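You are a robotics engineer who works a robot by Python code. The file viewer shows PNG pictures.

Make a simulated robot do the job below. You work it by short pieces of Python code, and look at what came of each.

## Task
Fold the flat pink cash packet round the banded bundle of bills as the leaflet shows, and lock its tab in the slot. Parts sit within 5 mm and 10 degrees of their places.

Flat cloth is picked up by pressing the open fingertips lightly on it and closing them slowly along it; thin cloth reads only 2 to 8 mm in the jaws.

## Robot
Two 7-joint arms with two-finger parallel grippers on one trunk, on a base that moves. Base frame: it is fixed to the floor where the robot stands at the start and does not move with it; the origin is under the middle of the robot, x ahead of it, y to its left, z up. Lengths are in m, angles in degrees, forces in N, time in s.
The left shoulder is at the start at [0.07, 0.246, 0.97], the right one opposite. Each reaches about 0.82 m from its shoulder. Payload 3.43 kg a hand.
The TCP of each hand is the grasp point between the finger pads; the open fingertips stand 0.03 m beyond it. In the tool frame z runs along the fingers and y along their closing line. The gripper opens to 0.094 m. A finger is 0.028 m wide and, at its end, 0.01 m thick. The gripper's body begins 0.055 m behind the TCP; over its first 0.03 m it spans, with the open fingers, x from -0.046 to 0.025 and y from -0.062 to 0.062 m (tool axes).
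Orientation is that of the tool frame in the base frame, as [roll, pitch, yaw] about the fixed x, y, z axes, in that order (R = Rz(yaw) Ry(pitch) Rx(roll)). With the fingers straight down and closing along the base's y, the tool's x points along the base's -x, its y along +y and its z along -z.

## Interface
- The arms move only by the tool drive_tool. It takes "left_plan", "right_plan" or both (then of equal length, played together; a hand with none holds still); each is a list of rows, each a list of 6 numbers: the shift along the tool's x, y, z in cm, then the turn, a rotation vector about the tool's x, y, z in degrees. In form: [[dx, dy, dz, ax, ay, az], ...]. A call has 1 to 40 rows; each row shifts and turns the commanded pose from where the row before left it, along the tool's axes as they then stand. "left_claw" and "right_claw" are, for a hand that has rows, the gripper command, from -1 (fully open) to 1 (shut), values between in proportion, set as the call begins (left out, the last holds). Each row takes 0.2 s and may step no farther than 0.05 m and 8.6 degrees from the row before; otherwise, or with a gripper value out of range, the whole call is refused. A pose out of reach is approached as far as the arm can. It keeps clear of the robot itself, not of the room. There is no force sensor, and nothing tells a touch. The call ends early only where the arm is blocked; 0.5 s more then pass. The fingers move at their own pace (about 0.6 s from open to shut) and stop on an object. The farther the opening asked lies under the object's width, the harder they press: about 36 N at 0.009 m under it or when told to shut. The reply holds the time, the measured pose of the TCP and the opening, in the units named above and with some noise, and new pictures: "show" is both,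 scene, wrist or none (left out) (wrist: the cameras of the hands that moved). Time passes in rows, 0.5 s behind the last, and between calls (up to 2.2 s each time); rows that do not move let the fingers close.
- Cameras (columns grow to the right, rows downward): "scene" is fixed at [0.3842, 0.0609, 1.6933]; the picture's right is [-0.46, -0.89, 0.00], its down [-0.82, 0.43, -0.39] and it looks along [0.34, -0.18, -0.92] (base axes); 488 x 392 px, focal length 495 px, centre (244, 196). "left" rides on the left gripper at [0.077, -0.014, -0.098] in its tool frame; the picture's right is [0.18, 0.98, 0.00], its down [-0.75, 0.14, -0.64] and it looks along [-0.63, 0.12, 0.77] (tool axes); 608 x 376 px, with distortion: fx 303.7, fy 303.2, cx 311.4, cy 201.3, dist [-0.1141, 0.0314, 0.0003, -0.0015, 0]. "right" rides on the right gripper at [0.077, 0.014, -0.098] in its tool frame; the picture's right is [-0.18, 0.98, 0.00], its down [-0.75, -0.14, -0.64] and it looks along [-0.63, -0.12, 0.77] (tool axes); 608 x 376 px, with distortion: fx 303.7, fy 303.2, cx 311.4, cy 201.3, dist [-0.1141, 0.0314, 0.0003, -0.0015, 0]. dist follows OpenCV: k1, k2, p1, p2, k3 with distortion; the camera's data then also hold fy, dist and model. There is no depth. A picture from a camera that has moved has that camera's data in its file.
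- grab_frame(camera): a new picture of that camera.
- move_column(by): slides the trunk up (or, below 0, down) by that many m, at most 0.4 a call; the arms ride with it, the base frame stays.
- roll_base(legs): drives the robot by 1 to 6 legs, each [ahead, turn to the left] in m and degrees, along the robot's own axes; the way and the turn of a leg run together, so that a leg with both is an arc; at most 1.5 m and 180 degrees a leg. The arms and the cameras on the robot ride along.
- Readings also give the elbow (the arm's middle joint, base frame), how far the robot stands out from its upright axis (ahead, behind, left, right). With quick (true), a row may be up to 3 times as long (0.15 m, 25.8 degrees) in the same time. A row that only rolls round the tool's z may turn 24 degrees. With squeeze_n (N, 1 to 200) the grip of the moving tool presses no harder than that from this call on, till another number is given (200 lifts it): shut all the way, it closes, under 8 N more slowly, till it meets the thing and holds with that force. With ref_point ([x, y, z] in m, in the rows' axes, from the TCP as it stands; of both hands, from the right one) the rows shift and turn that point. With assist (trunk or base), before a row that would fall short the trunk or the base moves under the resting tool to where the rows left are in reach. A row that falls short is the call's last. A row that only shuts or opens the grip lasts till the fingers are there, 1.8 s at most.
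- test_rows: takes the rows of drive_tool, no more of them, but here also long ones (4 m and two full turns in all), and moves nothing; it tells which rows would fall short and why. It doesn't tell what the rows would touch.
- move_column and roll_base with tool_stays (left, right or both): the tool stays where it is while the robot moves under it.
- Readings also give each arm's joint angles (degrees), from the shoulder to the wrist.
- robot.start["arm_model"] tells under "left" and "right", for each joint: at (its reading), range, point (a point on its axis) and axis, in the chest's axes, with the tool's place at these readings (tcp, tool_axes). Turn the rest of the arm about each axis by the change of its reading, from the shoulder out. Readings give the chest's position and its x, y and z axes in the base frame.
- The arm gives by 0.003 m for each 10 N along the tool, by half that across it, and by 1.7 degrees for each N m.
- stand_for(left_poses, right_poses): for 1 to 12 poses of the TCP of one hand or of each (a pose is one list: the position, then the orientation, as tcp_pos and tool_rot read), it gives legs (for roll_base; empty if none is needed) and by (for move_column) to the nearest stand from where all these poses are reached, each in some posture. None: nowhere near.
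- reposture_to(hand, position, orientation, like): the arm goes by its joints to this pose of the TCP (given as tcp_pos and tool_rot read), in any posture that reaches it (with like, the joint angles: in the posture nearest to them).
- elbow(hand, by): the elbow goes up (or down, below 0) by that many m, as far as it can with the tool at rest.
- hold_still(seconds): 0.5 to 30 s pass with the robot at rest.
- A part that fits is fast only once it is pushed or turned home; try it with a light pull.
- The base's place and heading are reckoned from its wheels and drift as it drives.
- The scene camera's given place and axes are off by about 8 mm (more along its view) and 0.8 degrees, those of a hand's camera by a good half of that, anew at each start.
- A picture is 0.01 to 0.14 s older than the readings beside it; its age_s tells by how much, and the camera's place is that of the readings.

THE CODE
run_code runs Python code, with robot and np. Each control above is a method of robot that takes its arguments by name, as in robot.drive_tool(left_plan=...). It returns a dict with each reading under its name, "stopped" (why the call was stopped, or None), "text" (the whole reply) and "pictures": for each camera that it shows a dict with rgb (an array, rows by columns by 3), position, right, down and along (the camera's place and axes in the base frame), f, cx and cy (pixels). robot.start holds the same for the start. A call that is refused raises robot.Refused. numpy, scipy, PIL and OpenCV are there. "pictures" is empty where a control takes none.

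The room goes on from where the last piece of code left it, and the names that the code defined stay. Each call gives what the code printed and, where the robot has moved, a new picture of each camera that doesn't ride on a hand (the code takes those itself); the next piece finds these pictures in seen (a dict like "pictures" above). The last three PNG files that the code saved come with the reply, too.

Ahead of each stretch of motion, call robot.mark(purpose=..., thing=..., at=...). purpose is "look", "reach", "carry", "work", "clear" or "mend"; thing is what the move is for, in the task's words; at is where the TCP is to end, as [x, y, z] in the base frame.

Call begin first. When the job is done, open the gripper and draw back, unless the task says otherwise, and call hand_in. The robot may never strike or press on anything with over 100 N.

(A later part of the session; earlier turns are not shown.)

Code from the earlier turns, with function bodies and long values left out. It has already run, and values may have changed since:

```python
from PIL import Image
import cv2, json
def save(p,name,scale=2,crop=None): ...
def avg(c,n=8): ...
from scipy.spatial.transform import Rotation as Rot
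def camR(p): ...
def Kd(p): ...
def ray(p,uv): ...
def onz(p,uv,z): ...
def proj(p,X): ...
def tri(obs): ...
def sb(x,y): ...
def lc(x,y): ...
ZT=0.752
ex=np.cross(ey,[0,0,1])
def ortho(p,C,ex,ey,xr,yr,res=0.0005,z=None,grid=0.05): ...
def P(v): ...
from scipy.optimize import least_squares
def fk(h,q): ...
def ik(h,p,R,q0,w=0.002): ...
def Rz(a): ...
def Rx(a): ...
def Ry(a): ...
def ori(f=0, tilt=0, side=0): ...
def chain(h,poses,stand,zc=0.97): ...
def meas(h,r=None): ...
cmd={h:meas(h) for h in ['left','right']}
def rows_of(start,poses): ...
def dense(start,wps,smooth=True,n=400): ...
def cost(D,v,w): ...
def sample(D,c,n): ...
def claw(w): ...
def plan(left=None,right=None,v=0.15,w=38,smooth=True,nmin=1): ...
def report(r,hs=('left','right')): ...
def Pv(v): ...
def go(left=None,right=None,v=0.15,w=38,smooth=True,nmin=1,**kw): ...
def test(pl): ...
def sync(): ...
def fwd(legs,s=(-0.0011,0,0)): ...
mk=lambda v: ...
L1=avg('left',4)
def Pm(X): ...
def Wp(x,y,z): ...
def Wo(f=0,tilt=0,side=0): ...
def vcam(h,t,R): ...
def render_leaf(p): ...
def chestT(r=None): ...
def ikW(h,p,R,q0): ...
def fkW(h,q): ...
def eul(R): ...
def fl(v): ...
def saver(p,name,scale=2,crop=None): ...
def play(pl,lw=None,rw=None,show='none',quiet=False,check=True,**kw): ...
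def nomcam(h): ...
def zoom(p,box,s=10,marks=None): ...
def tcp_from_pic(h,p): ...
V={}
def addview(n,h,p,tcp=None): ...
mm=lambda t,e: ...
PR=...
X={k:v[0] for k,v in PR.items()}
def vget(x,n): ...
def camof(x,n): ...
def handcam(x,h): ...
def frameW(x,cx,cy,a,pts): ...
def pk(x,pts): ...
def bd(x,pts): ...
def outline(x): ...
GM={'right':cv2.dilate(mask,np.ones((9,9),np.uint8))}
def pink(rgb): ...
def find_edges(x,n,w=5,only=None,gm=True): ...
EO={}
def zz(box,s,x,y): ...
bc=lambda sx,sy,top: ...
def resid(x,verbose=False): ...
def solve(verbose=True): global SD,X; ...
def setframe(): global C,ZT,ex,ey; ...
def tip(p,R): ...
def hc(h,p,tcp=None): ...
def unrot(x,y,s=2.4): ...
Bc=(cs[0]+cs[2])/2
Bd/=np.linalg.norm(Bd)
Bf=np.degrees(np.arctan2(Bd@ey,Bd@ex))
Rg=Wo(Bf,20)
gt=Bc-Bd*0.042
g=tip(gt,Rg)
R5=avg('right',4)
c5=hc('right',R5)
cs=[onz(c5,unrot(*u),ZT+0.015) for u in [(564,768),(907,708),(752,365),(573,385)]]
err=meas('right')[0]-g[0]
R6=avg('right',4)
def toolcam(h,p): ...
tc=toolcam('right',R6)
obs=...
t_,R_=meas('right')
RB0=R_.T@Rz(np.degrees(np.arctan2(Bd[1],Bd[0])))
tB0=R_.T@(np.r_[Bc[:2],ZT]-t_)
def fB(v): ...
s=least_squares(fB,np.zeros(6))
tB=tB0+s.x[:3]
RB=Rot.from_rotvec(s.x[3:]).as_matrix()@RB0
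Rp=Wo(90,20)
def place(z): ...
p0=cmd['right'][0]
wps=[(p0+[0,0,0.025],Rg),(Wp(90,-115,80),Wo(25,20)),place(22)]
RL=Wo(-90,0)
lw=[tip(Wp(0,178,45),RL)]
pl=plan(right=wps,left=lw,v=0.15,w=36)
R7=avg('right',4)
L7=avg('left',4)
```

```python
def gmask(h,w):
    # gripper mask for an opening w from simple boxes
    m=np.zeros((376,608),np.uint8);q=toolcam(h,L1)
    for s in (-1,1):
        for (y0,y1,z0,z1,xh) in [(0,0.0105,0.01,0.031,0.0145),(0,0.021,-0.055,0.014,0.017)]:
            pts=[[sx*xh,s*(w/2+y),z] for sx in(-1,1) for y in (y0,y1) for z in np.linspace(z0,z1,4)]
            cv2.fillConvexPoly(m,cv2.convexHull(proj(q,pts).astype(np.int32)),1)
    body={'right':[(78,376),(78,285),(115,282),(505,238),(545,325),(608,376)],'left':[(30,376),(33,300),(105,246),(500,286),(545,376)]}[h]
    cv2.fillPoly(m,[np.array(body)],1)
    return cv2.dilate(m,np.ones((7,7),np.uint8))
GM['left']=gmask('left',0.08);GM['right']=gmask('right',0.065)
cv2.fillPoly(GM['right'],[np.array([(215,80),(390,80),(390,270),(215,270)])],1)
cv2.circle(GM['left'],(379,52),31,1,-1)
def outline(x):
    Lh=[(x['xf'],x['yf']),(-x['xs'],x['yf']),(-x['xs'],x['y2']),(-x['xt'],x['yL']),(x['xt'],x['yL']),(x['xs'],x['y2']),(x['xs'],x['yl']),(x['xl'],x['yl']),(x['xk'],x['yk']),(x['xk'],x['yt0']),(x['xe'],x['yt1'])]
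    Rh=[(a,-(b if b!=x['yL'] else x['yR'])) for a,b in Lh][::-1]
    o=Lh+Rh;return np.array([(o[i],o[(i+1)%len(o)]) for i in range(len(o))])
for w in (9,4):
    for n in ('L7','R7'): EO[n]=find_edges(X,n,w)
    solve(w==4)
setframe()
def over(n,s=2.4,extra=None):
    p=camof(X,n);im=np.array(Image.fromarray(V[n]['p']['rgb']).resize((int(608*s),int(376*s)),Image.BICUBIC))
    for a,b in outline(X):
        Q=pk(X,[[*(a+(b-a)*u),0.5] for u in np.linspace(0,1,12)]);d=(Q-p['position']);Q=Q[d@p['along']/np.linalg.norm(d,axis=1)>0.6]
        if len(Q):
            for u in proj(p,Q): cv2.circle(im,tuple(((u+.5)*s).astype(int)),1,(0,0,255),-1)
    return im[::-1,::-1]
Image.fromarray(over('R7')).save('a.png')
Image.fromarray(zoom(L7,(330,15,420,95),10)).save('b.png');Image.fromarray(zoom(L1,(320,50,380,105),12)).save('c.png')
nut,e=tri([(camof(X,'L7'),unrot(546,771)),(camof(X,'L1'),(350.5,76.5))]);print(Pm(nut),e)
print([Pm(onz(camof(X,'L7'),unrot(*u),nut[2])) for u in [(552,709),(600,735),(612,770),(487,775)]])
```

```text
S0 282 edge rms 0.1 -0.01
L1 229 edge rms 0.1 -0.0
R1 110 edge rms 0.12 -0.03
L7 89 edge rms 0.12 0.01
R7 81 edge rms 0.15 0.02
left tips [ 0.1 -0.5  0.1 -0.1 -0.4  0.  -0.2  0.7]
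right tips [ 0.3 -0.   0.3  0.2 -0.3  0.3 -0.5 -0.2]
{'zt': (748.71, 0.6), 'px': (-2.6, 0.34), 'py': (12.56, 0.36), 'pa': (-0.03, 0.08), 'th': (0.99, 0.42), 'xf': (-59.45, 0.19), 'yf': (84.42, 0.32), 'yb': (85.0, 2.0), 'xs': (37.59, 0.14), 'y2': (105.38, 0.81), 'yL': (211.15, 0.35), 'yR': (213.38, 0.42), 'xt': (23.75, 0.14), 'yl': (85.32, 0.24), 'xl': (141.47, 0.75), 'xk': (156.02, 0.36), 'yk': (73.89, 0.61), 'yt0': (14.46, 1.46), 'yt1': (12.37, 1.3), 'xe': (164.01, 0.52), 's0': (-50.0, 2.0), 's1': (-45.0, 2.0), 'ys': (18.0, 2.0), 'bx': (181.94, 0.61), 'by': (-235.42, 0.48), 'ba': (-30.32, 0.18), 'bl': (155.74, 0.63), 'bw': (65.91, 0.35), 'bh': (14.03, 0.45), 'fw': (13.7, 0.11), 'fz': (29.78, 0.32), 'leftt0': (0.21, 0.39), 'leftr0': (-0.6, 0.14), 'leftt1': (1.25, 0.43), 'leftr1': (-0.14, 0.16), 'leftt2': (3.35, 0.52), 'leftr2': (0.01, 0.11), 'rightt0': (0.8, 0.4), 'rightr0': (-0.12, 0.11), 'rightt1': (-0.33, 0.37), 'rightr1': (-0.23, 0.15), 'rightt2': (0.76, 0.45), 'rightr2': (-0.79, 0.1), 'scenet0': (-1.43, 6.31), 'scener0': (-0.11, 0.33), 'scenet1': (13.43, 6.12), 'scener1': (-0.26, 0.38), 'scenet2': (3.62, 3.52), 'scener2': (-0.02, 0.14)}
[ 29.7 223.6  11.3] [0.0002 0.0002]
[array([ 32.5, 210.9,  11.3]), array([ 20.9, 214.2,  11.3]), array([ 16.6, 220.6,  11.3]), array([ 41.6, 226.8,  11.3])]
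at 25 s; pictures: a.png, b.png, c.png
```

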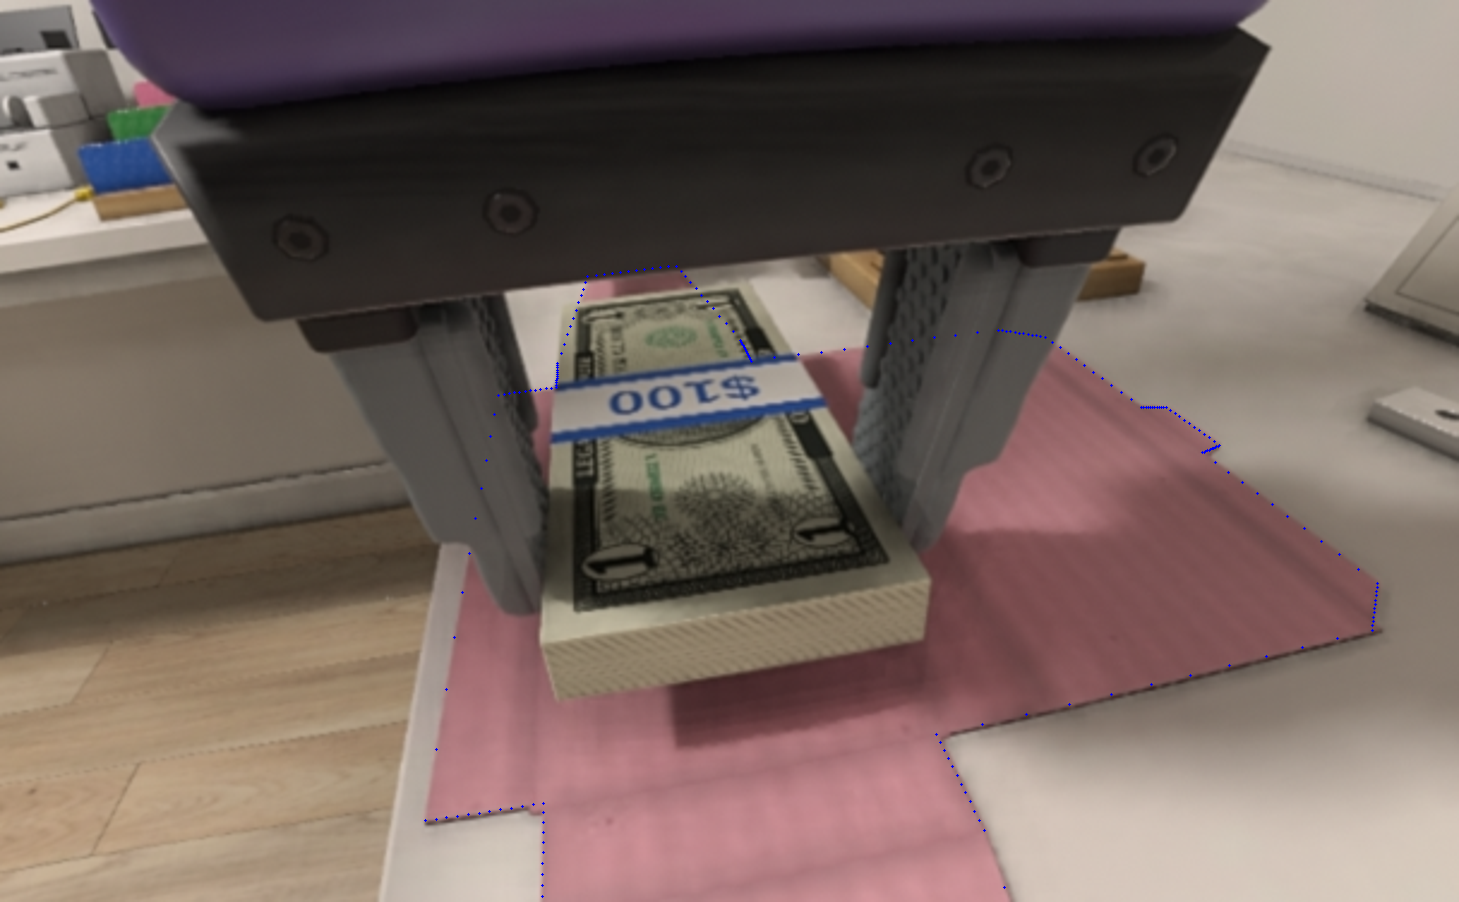

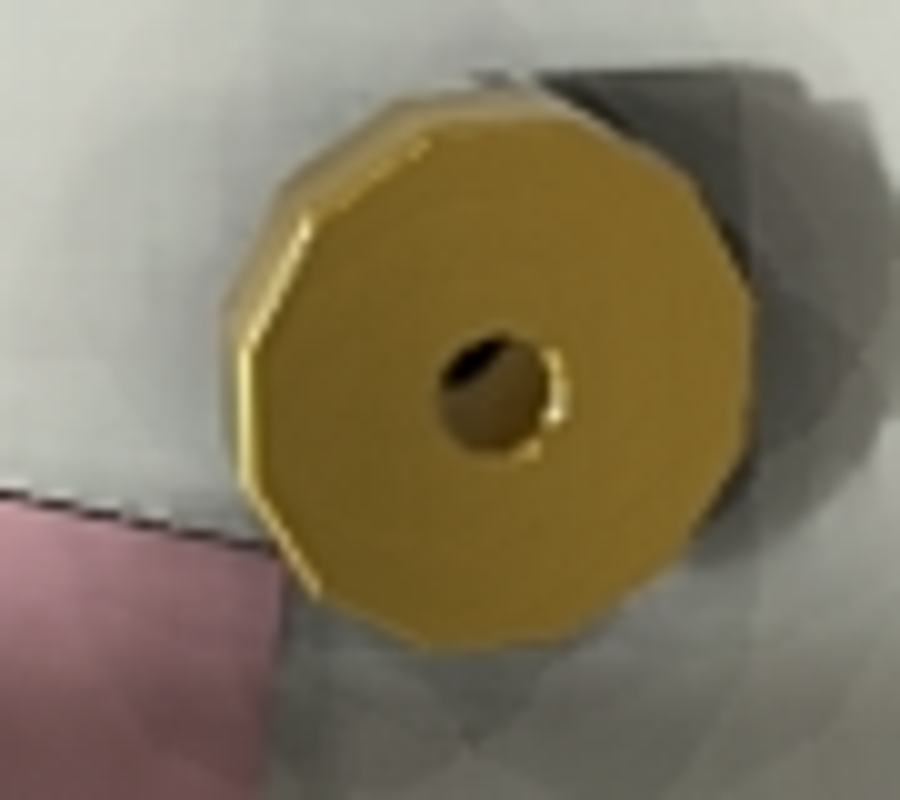

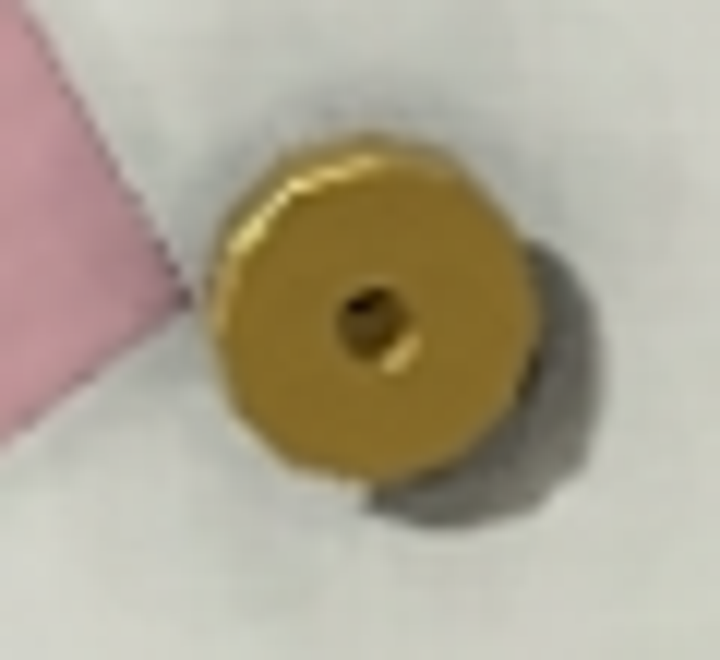

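```python
def fitted_tcp(n):
    v=V[n];return v['t']+vget(X,n+'t')/1000,Rot.from_rotvec(np.radians(vget(X,n+'r'))).as_matrix()@v['R']
for n,h in (('R7','right'),('L7','left')):
    t,R=fitted_tcp(n);print(n,Pm(t),Pm(cmd[h][0]),Pm(meas(h)[0]))
t,R=fitted_tcp('R7');print('bundle',Pm(t+R@tB),Pv(R@RB[:,0]))
Rp=Wo(90,20);RL=Wo(-90,0)
robot.mark(purpose='carry',thing='bundle of bills',at=fl(place(-1.5)[0]))
r=go(right=[place(-1.7)],left=[tip(Wp(0,180,4),RL)],v=0.05,lw=0.072)
R8=avg('right',4);L8=avg('left',4);saver(R8,'a.png',2.4);saver(L8,'b.png',2.4)
addview('R8','right',R8);addview('L8','left',L8)
```

```text
R7 [  1.9 -59.   59.2] [  0.4 -58.5  59.6] [  2.6 -59.3  59.5]
L7 [  1.  177.2  73.1] [  0.5 177.4  75. ] [ -0.3 177.6  73. ]
bundle [ 2.1 -1.2 21.4] [ 0.0083  0.9999 -0.0108]
t 26.8 stopped None
  left P [  0.6 179.9  33.6] err mm [ 0.6 -0.1 -0.4] deg [ 0.1  0.3 -0.1] w 0.072 q [143.8, 38.8, 27.5, 117.8, -41.4, -66.7, -23.3]
  right P [ -0.2 -56.9  37.9] err mm [-0.2  1.   1.9] deg [ 0.1  0.2 -0.4] w 0.0651 q [113.7, 30.3, 63.9, 107.6, -47.8, -62.3, -8.9]
R8 [ 2.7 -0.3 -0.1] [-0.12  0.06  0.  ]
L8 [ 0.3  0.3 -1.7] [-0.19 -0.12 -0.02]
at 27 s; pictures: scene, a.png, b.png
```

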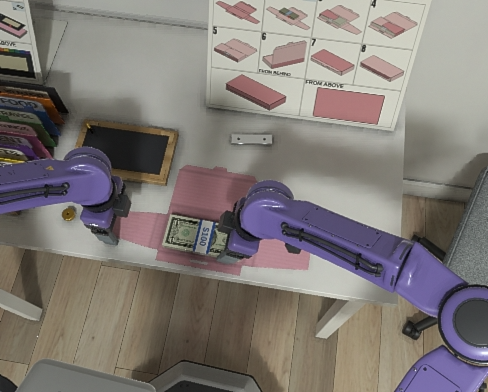

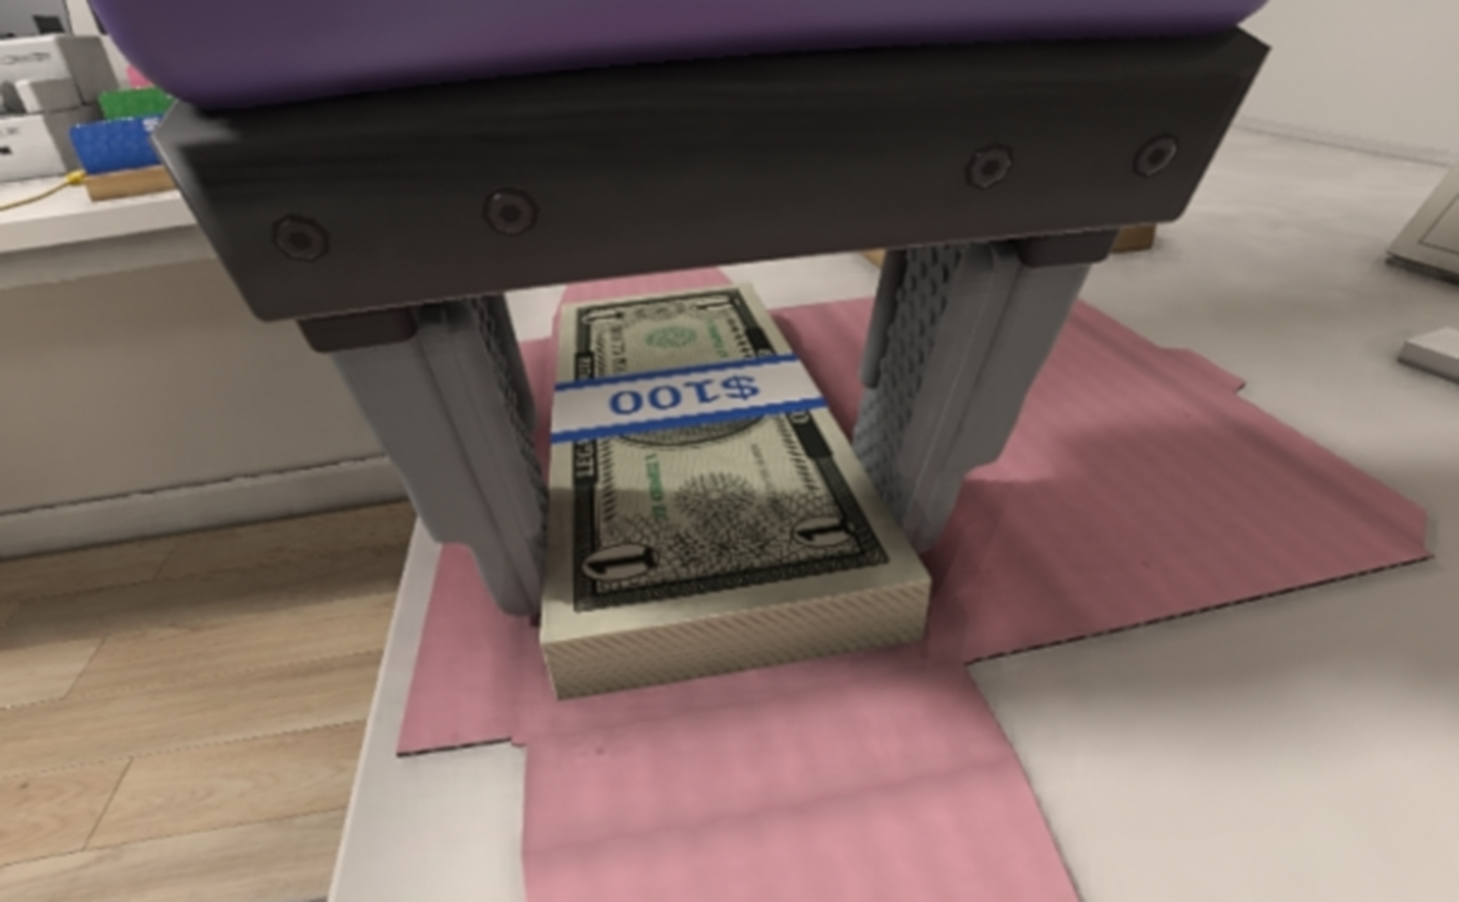

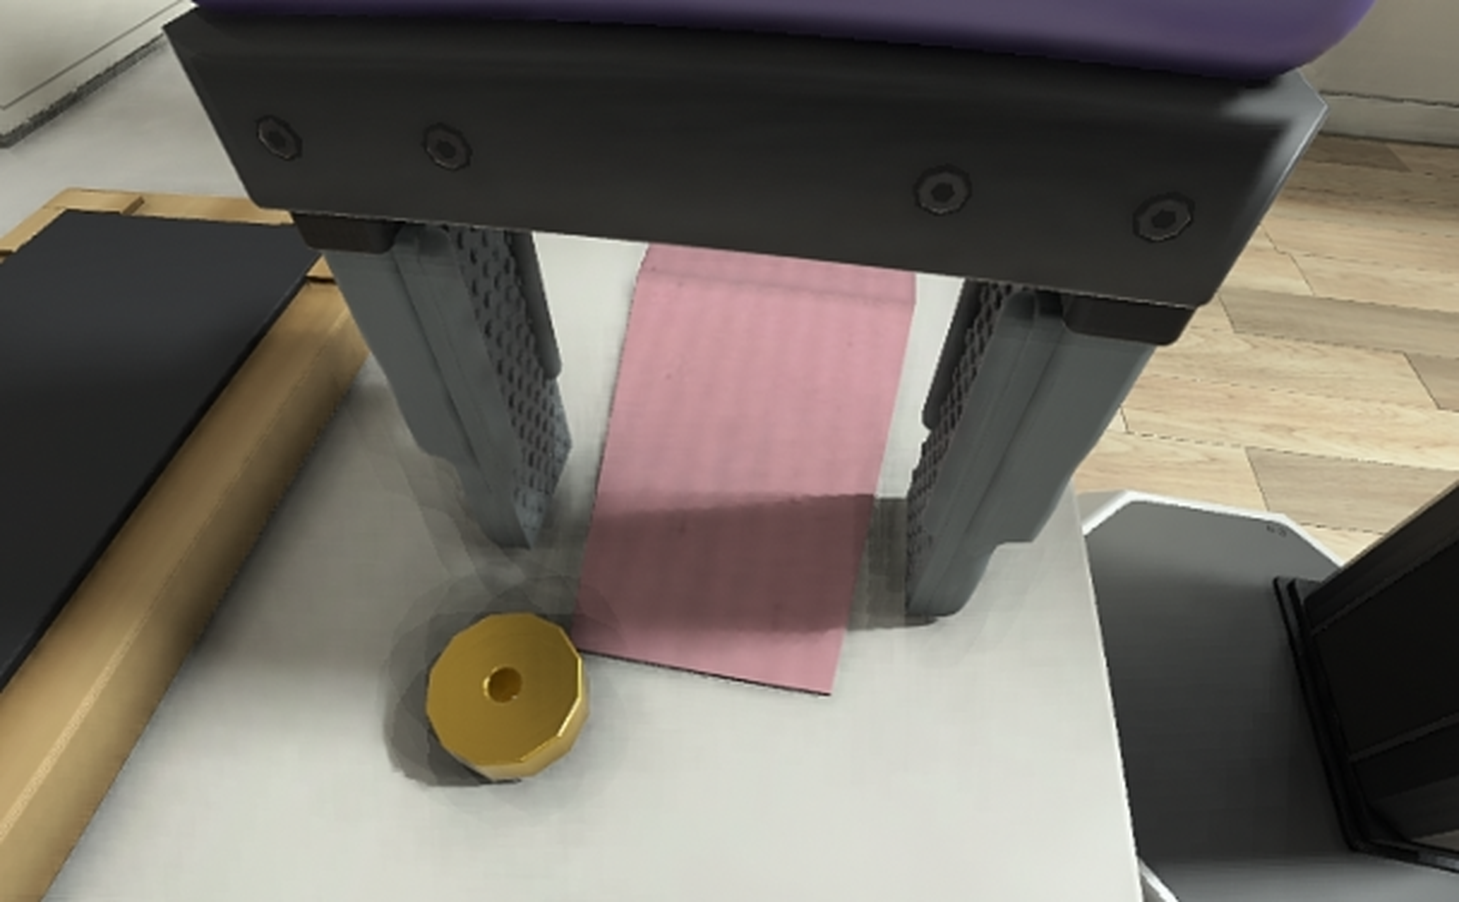

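```python
GM['left']=gmask('left',0.072);cv2.circle(GM['left'],(396,86),38,1,-1)
for n in ('L8','R8'): EO[n]=find_edges(X,n,5)
solve(False);print(X['zt'],X['px'],X['py'],X['pa'],X['th']);setframe()
for n,h in (('R8','right'),('L8','left')):
    t,R=fitted_tcp(n);print(n,Pm(t),Pm(cmd[h][0]),Pm(meas(h)[0]),Pv(R[:,2]))
t,R=fitted_tcp('R8');print('bundle',Pm(t+R@tB),Pv(R@RB[:,0]))
robot.mark(purpose='reach',thing='left flap of the cash packet',at=fl(Wp(0,180,30)))
r=go(left=[(cmd['left'][0]+[0,0,-0.0052],RL)],v=0.02)
L9=avg('left',4);saver(L9,'a.png',2.4)
```

```text
749.2047320586435 -2.578559904253821 12.695312115516057 -0.05729098336994055 0.8445417318454915
R8 [  0.7 -57.9  37.4] [  0.  -58.   35.5] [ -0.2 -57.   37.4] [-0.0007  0.3427 -0.9395]
L8 [  0.4 180.2  32.3] [ -0.1 179.9  33.5] [  0.5 179.8  33.1] [-0.0034  0.0011 -1.    ]
bundle [ 0.9  0.  -0.3] [ 0.0105  0.9999 -0.0084]
t 27.4 stopped None
  left P [  0.2 179.5  30.9] err mm [ 0.3 -0.4  2.6] deg [ 0.   0.1 -0.1] w 0.072 q [143.5, 38.7, 27.5, 117.8, -41.8, -66.1, -23.3]
at 27 s; pictures: scene, a.png
```

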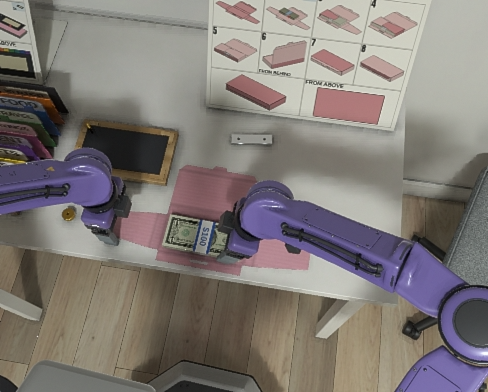

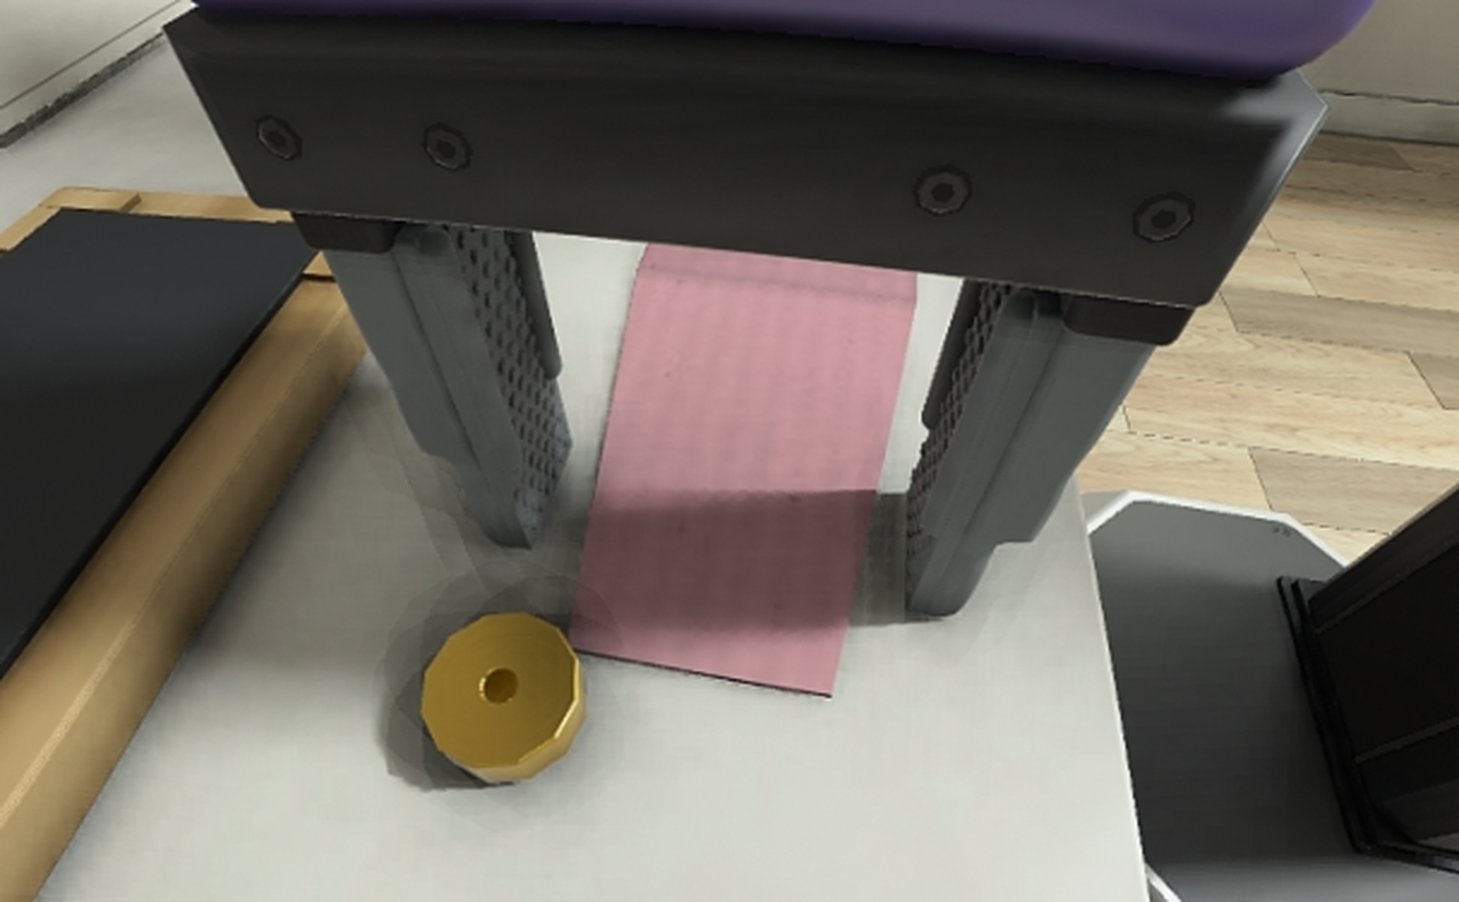

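```python
PR['zt']=(750.0,0.1);solve(False);setframe();print(X['zt'],X['px'],X['py'],X['pa'],X['th'],Pm(cmd['left'][0]))
robot.mark(purpose='work',thing='left flap of the cash packet',at=fl(cmd['left'][0]))
r=go(left=[(cmd['left'][0]+[0,0,0.001],RL)],nmin=4,lw=0.05,squeeze_n=10)
L10=avg('left',4);saver(L10,'a.png',2.4)
```

```text
749.9728295155825 -2.613244760860279 12.652721475152623 -0.06263590352233592 0.6516606551647951 [ -0.1 179.9  27.5]
t 29.1 stopped None
  left P [ -0.  179.5  30.1] err mm [ 0.1 -0.4  1.6] deg [-0.   0.1 -0. ] w 0.0586 q [143.5, 38.6, 27.5, 117.8, -41.8, -66.1, -23.3]
at 29 s; pictures: scene, a.png
```

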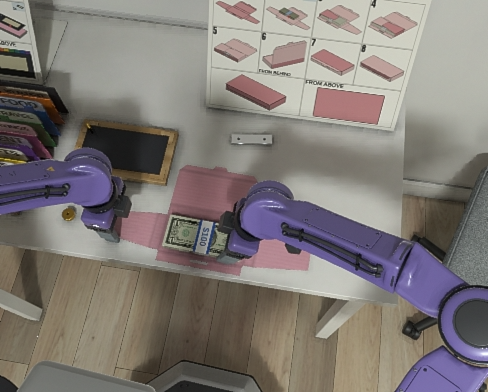

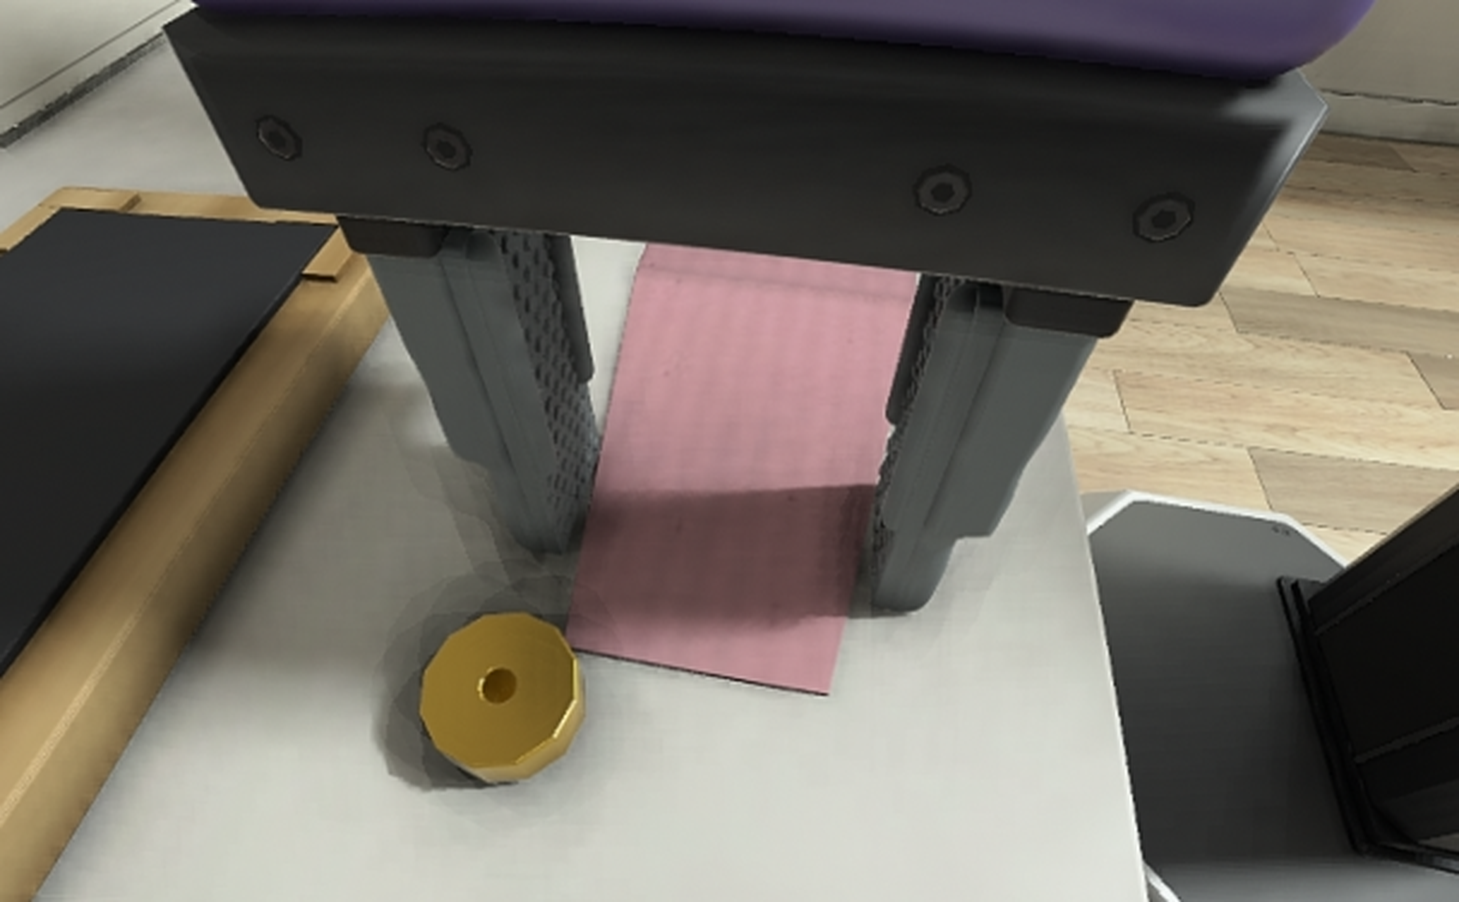

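```python
def pin(th,ph,s=1,d=60.5,yb=85.5,wl=20.0):
    a,b=np.radians(th),np.radians(th+ph)
    return Wp(0,s*(yb+wl*np.cos(a)+d*np.cos(b)),wl*np.sin(a)+d*np.sin(b))
def at(pt,R,loc): return (pt-R@(np.array(loc)/1000),R)
PINL=(-14,0,30)
wps=[at(pin(t,0.4*t),RL,PINL) for t in np.linspace(0,30,7)]
wps[0]=(wps[0][0]+[0,0,0.0005],RL)
robot.mark(purpose='work',thing='left flap of the cash packet',at=fl(wps[-1][0]))
r=go(left=wps,v=0.04)
def look(n=3):
    global Lc,Rc,Sc
    Lc=avg('left',n);Rc=avg('right',n);Sc=avg('scene',n)
    saver(Lc,'a.png',2.4);saver(Rc,'b.png',2.4);save(Sc,'c.png',5,(80,140,340,310))
look()
```

```text
t 32.2 stopped None
  left P [  0.9 161.9  79.3] err mm [ 1.   0.1 -1.2] deg [ 0.  -0.1 -0. ] w 0.0507 q [148.8, 36.3, 30.4, 116.6, -32.8, -72.2, -22.5]
at 32 s; pictures: scene, a.png, b.png, c.png
```

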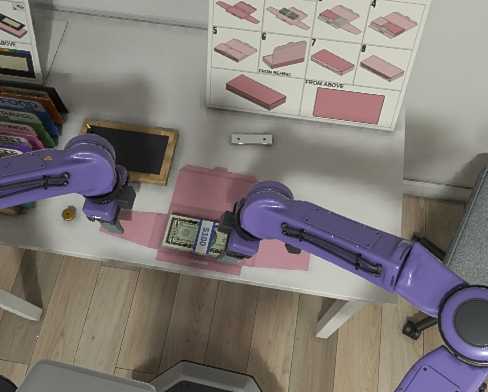

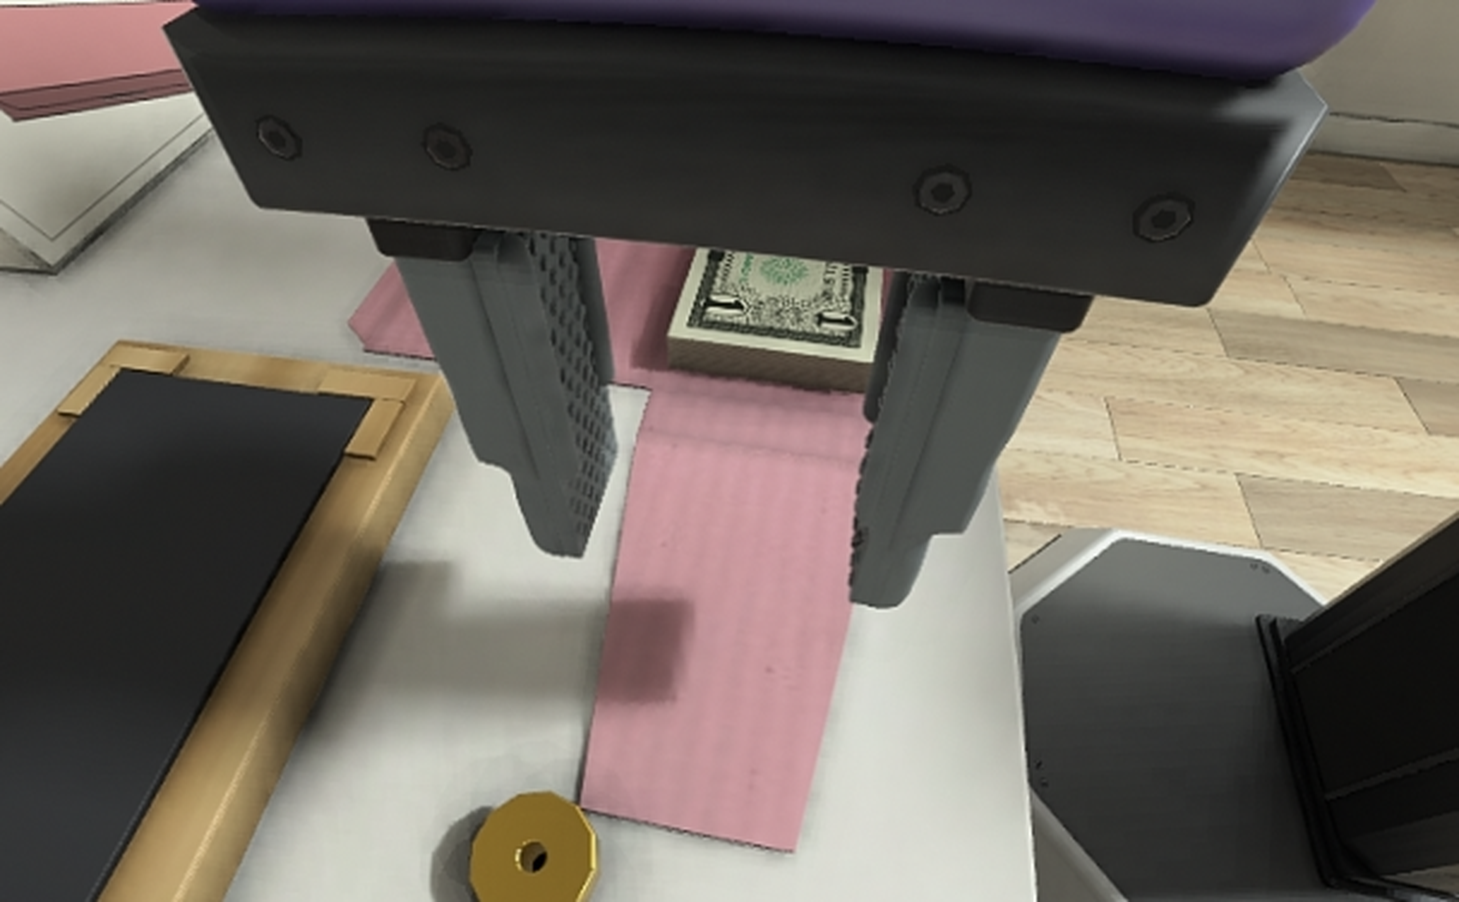

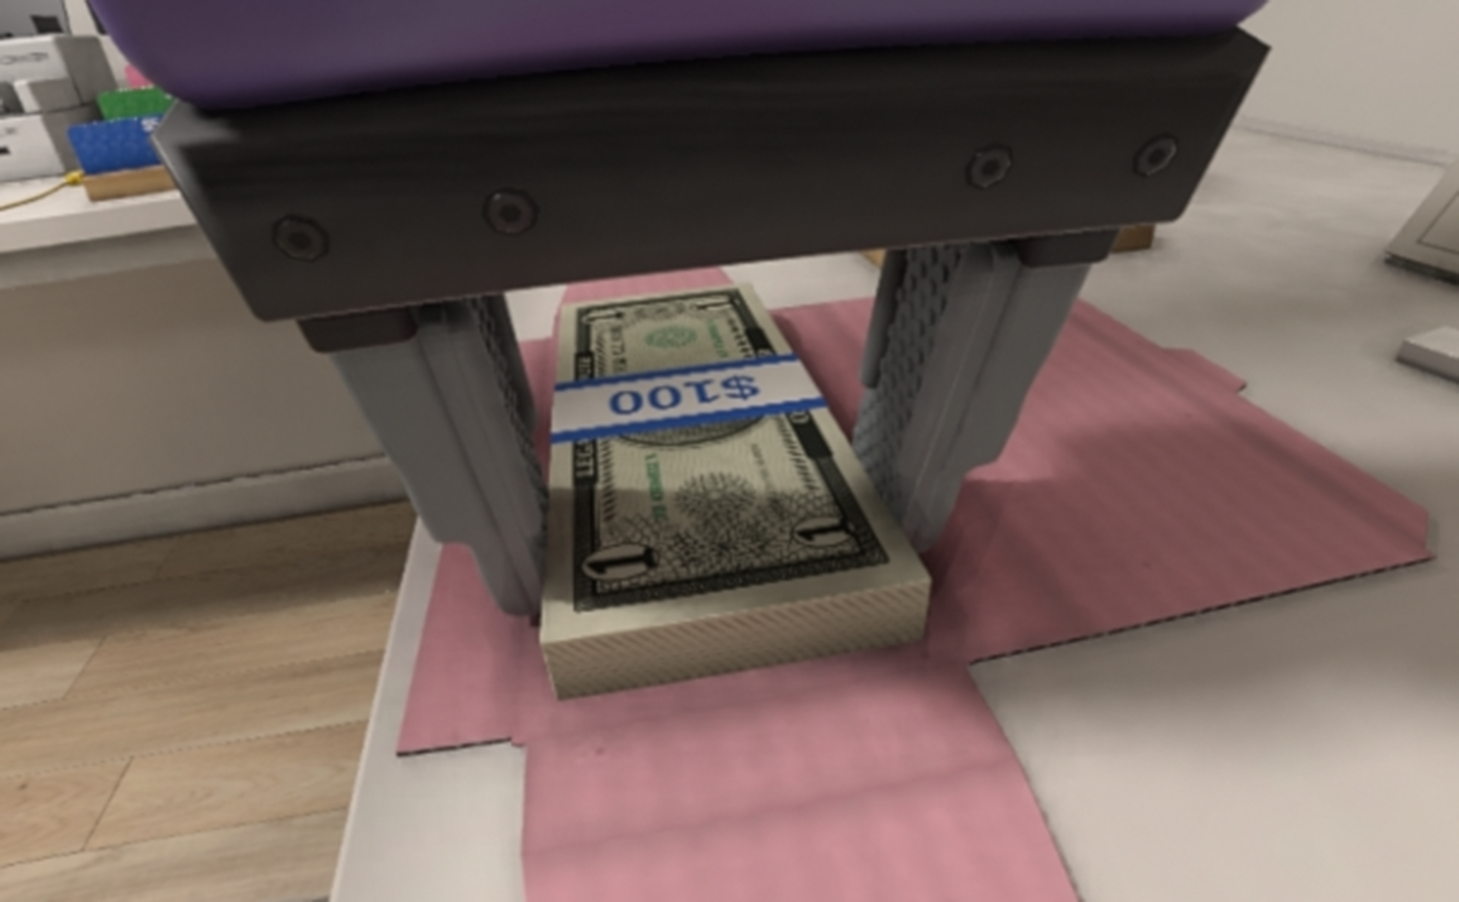

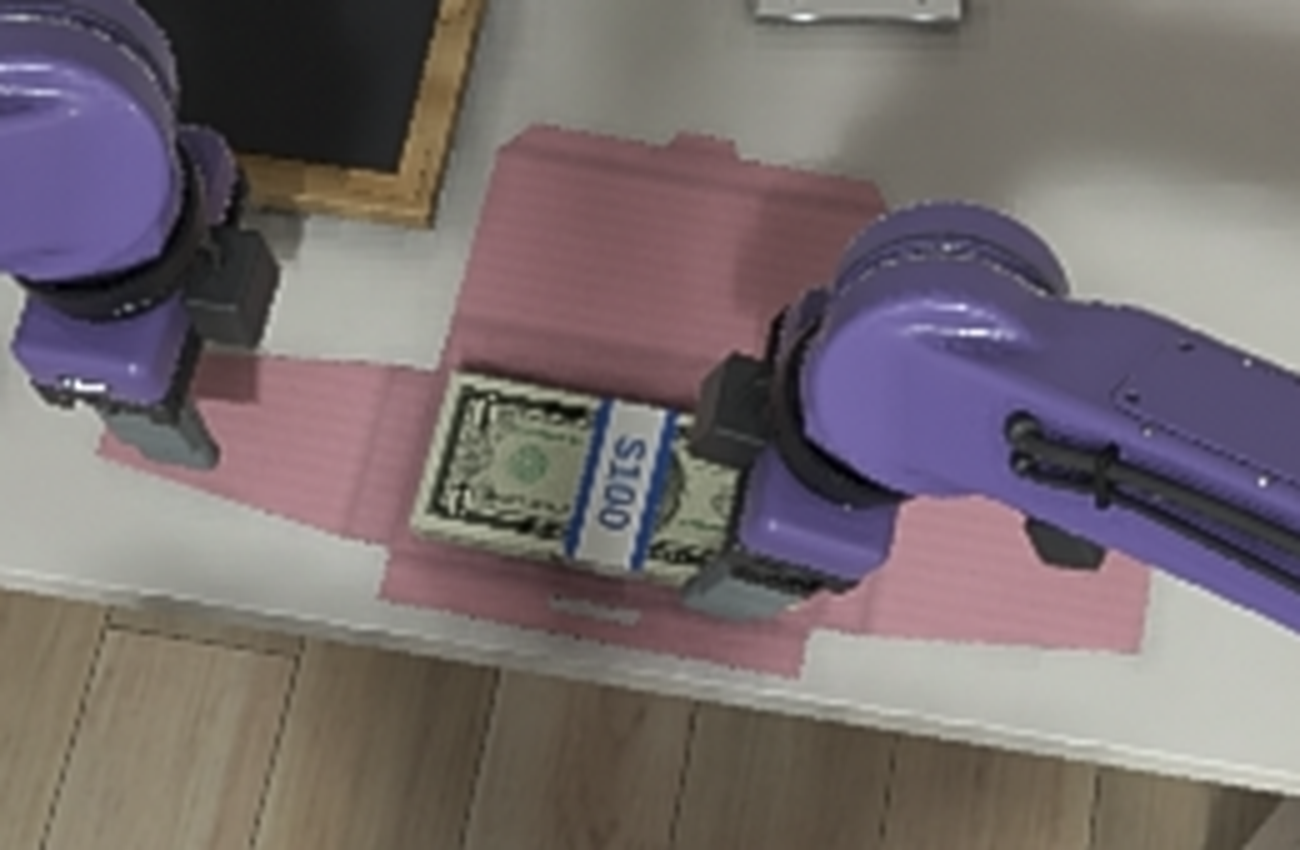

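```python
robot.mark(purpose='mend',thing='left flap of the cash packet',at=fl(Wp(0,180,30)))
r=go(left=[tip(Wp(0.3,180,8),RL),tip(Wp(0.3,180,-1.0),RL)],v=0.06,lw=0.066)
r=go(left=[cmd['left']],nmin=1,lw=0.05,squeeze_n=4)
print(r['left_width'])
Lc=avg('left',3);saver(Lc,'a.png',2.4)
```

```text
t 33.6 stopped None
  left P [  0.5 180.2  30.2] err mm [0.2 0.2 1.2] deg [-0.  0. -0.] w 0.0657 q [143.7, 38.6, 27.2, 117.8, -41.8, -65.9, -23.5]
t 34.6 stopped None
  left P [  0.5 180.4  30.2] err mm [0.2 0.4 1.2] deg [-0.  0. -0.] w 0.0587 q [143.7, 38.6, 27.2, 117.8, -41.8, -65.9, -23.6]
0.0587
at 35 s; pictures: scene, a.png
```

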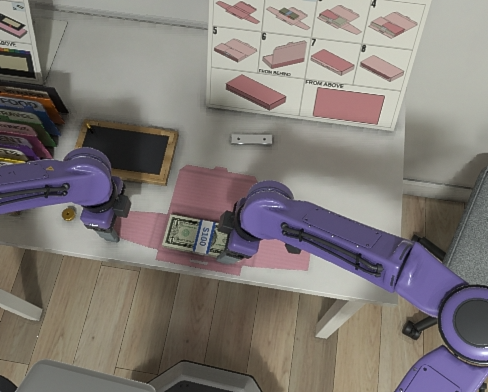

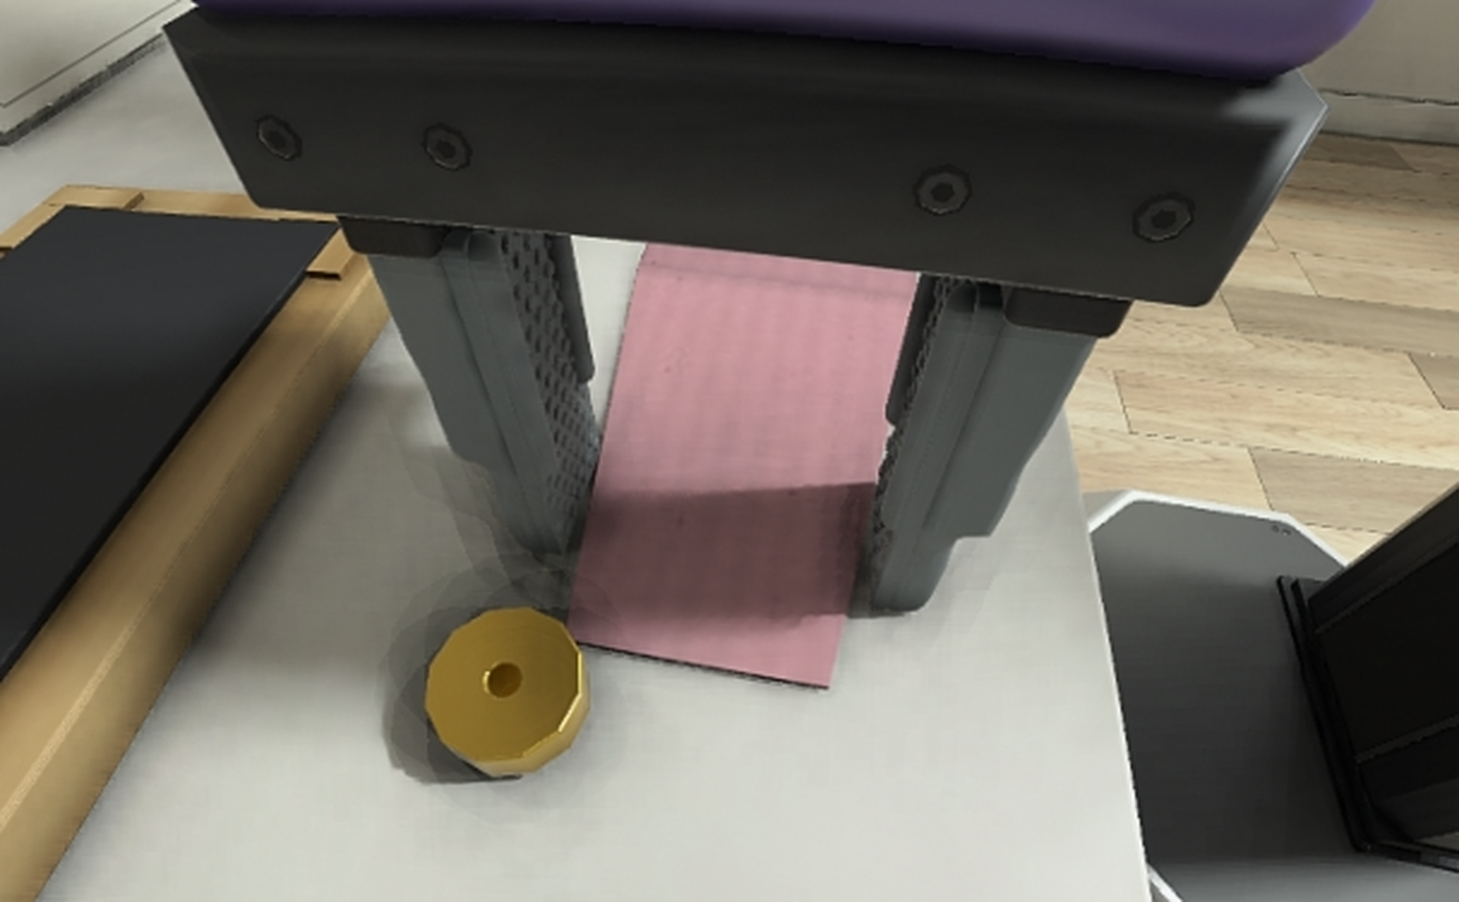

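```python
def armpose(th,ph,tilt,s=1,dx=0.3,d=60.7): 
    return at(pin(th,ph,s,d)+ex*dx/1000,Wo(-90*s,tilt),PINL)
poses=[at(Wp(0.3,166.1,3.6),Wo(-90,8.4),PINL),at(Wp(0.3,165.7,8.4),Wo(-90,16.8),PINL)]
robot.mark(purpose='work',thing='left flap of the cash packet',at=fl(poses[-1][0]))
r=play({'left':poses})
look()
```

```text
t 35.5 stopped None
  left P [  0.6 189.5  32.9] err mm [ 0.3  1.7 -0.1] deg [-0.1  0.  -0.1] w 0.0583 q [143.4, 54.6, 26.8, 117.7, -38.4, -63.1, -36.7]
at 35 s; pictures: scene, a.png, b.png, c.png
```

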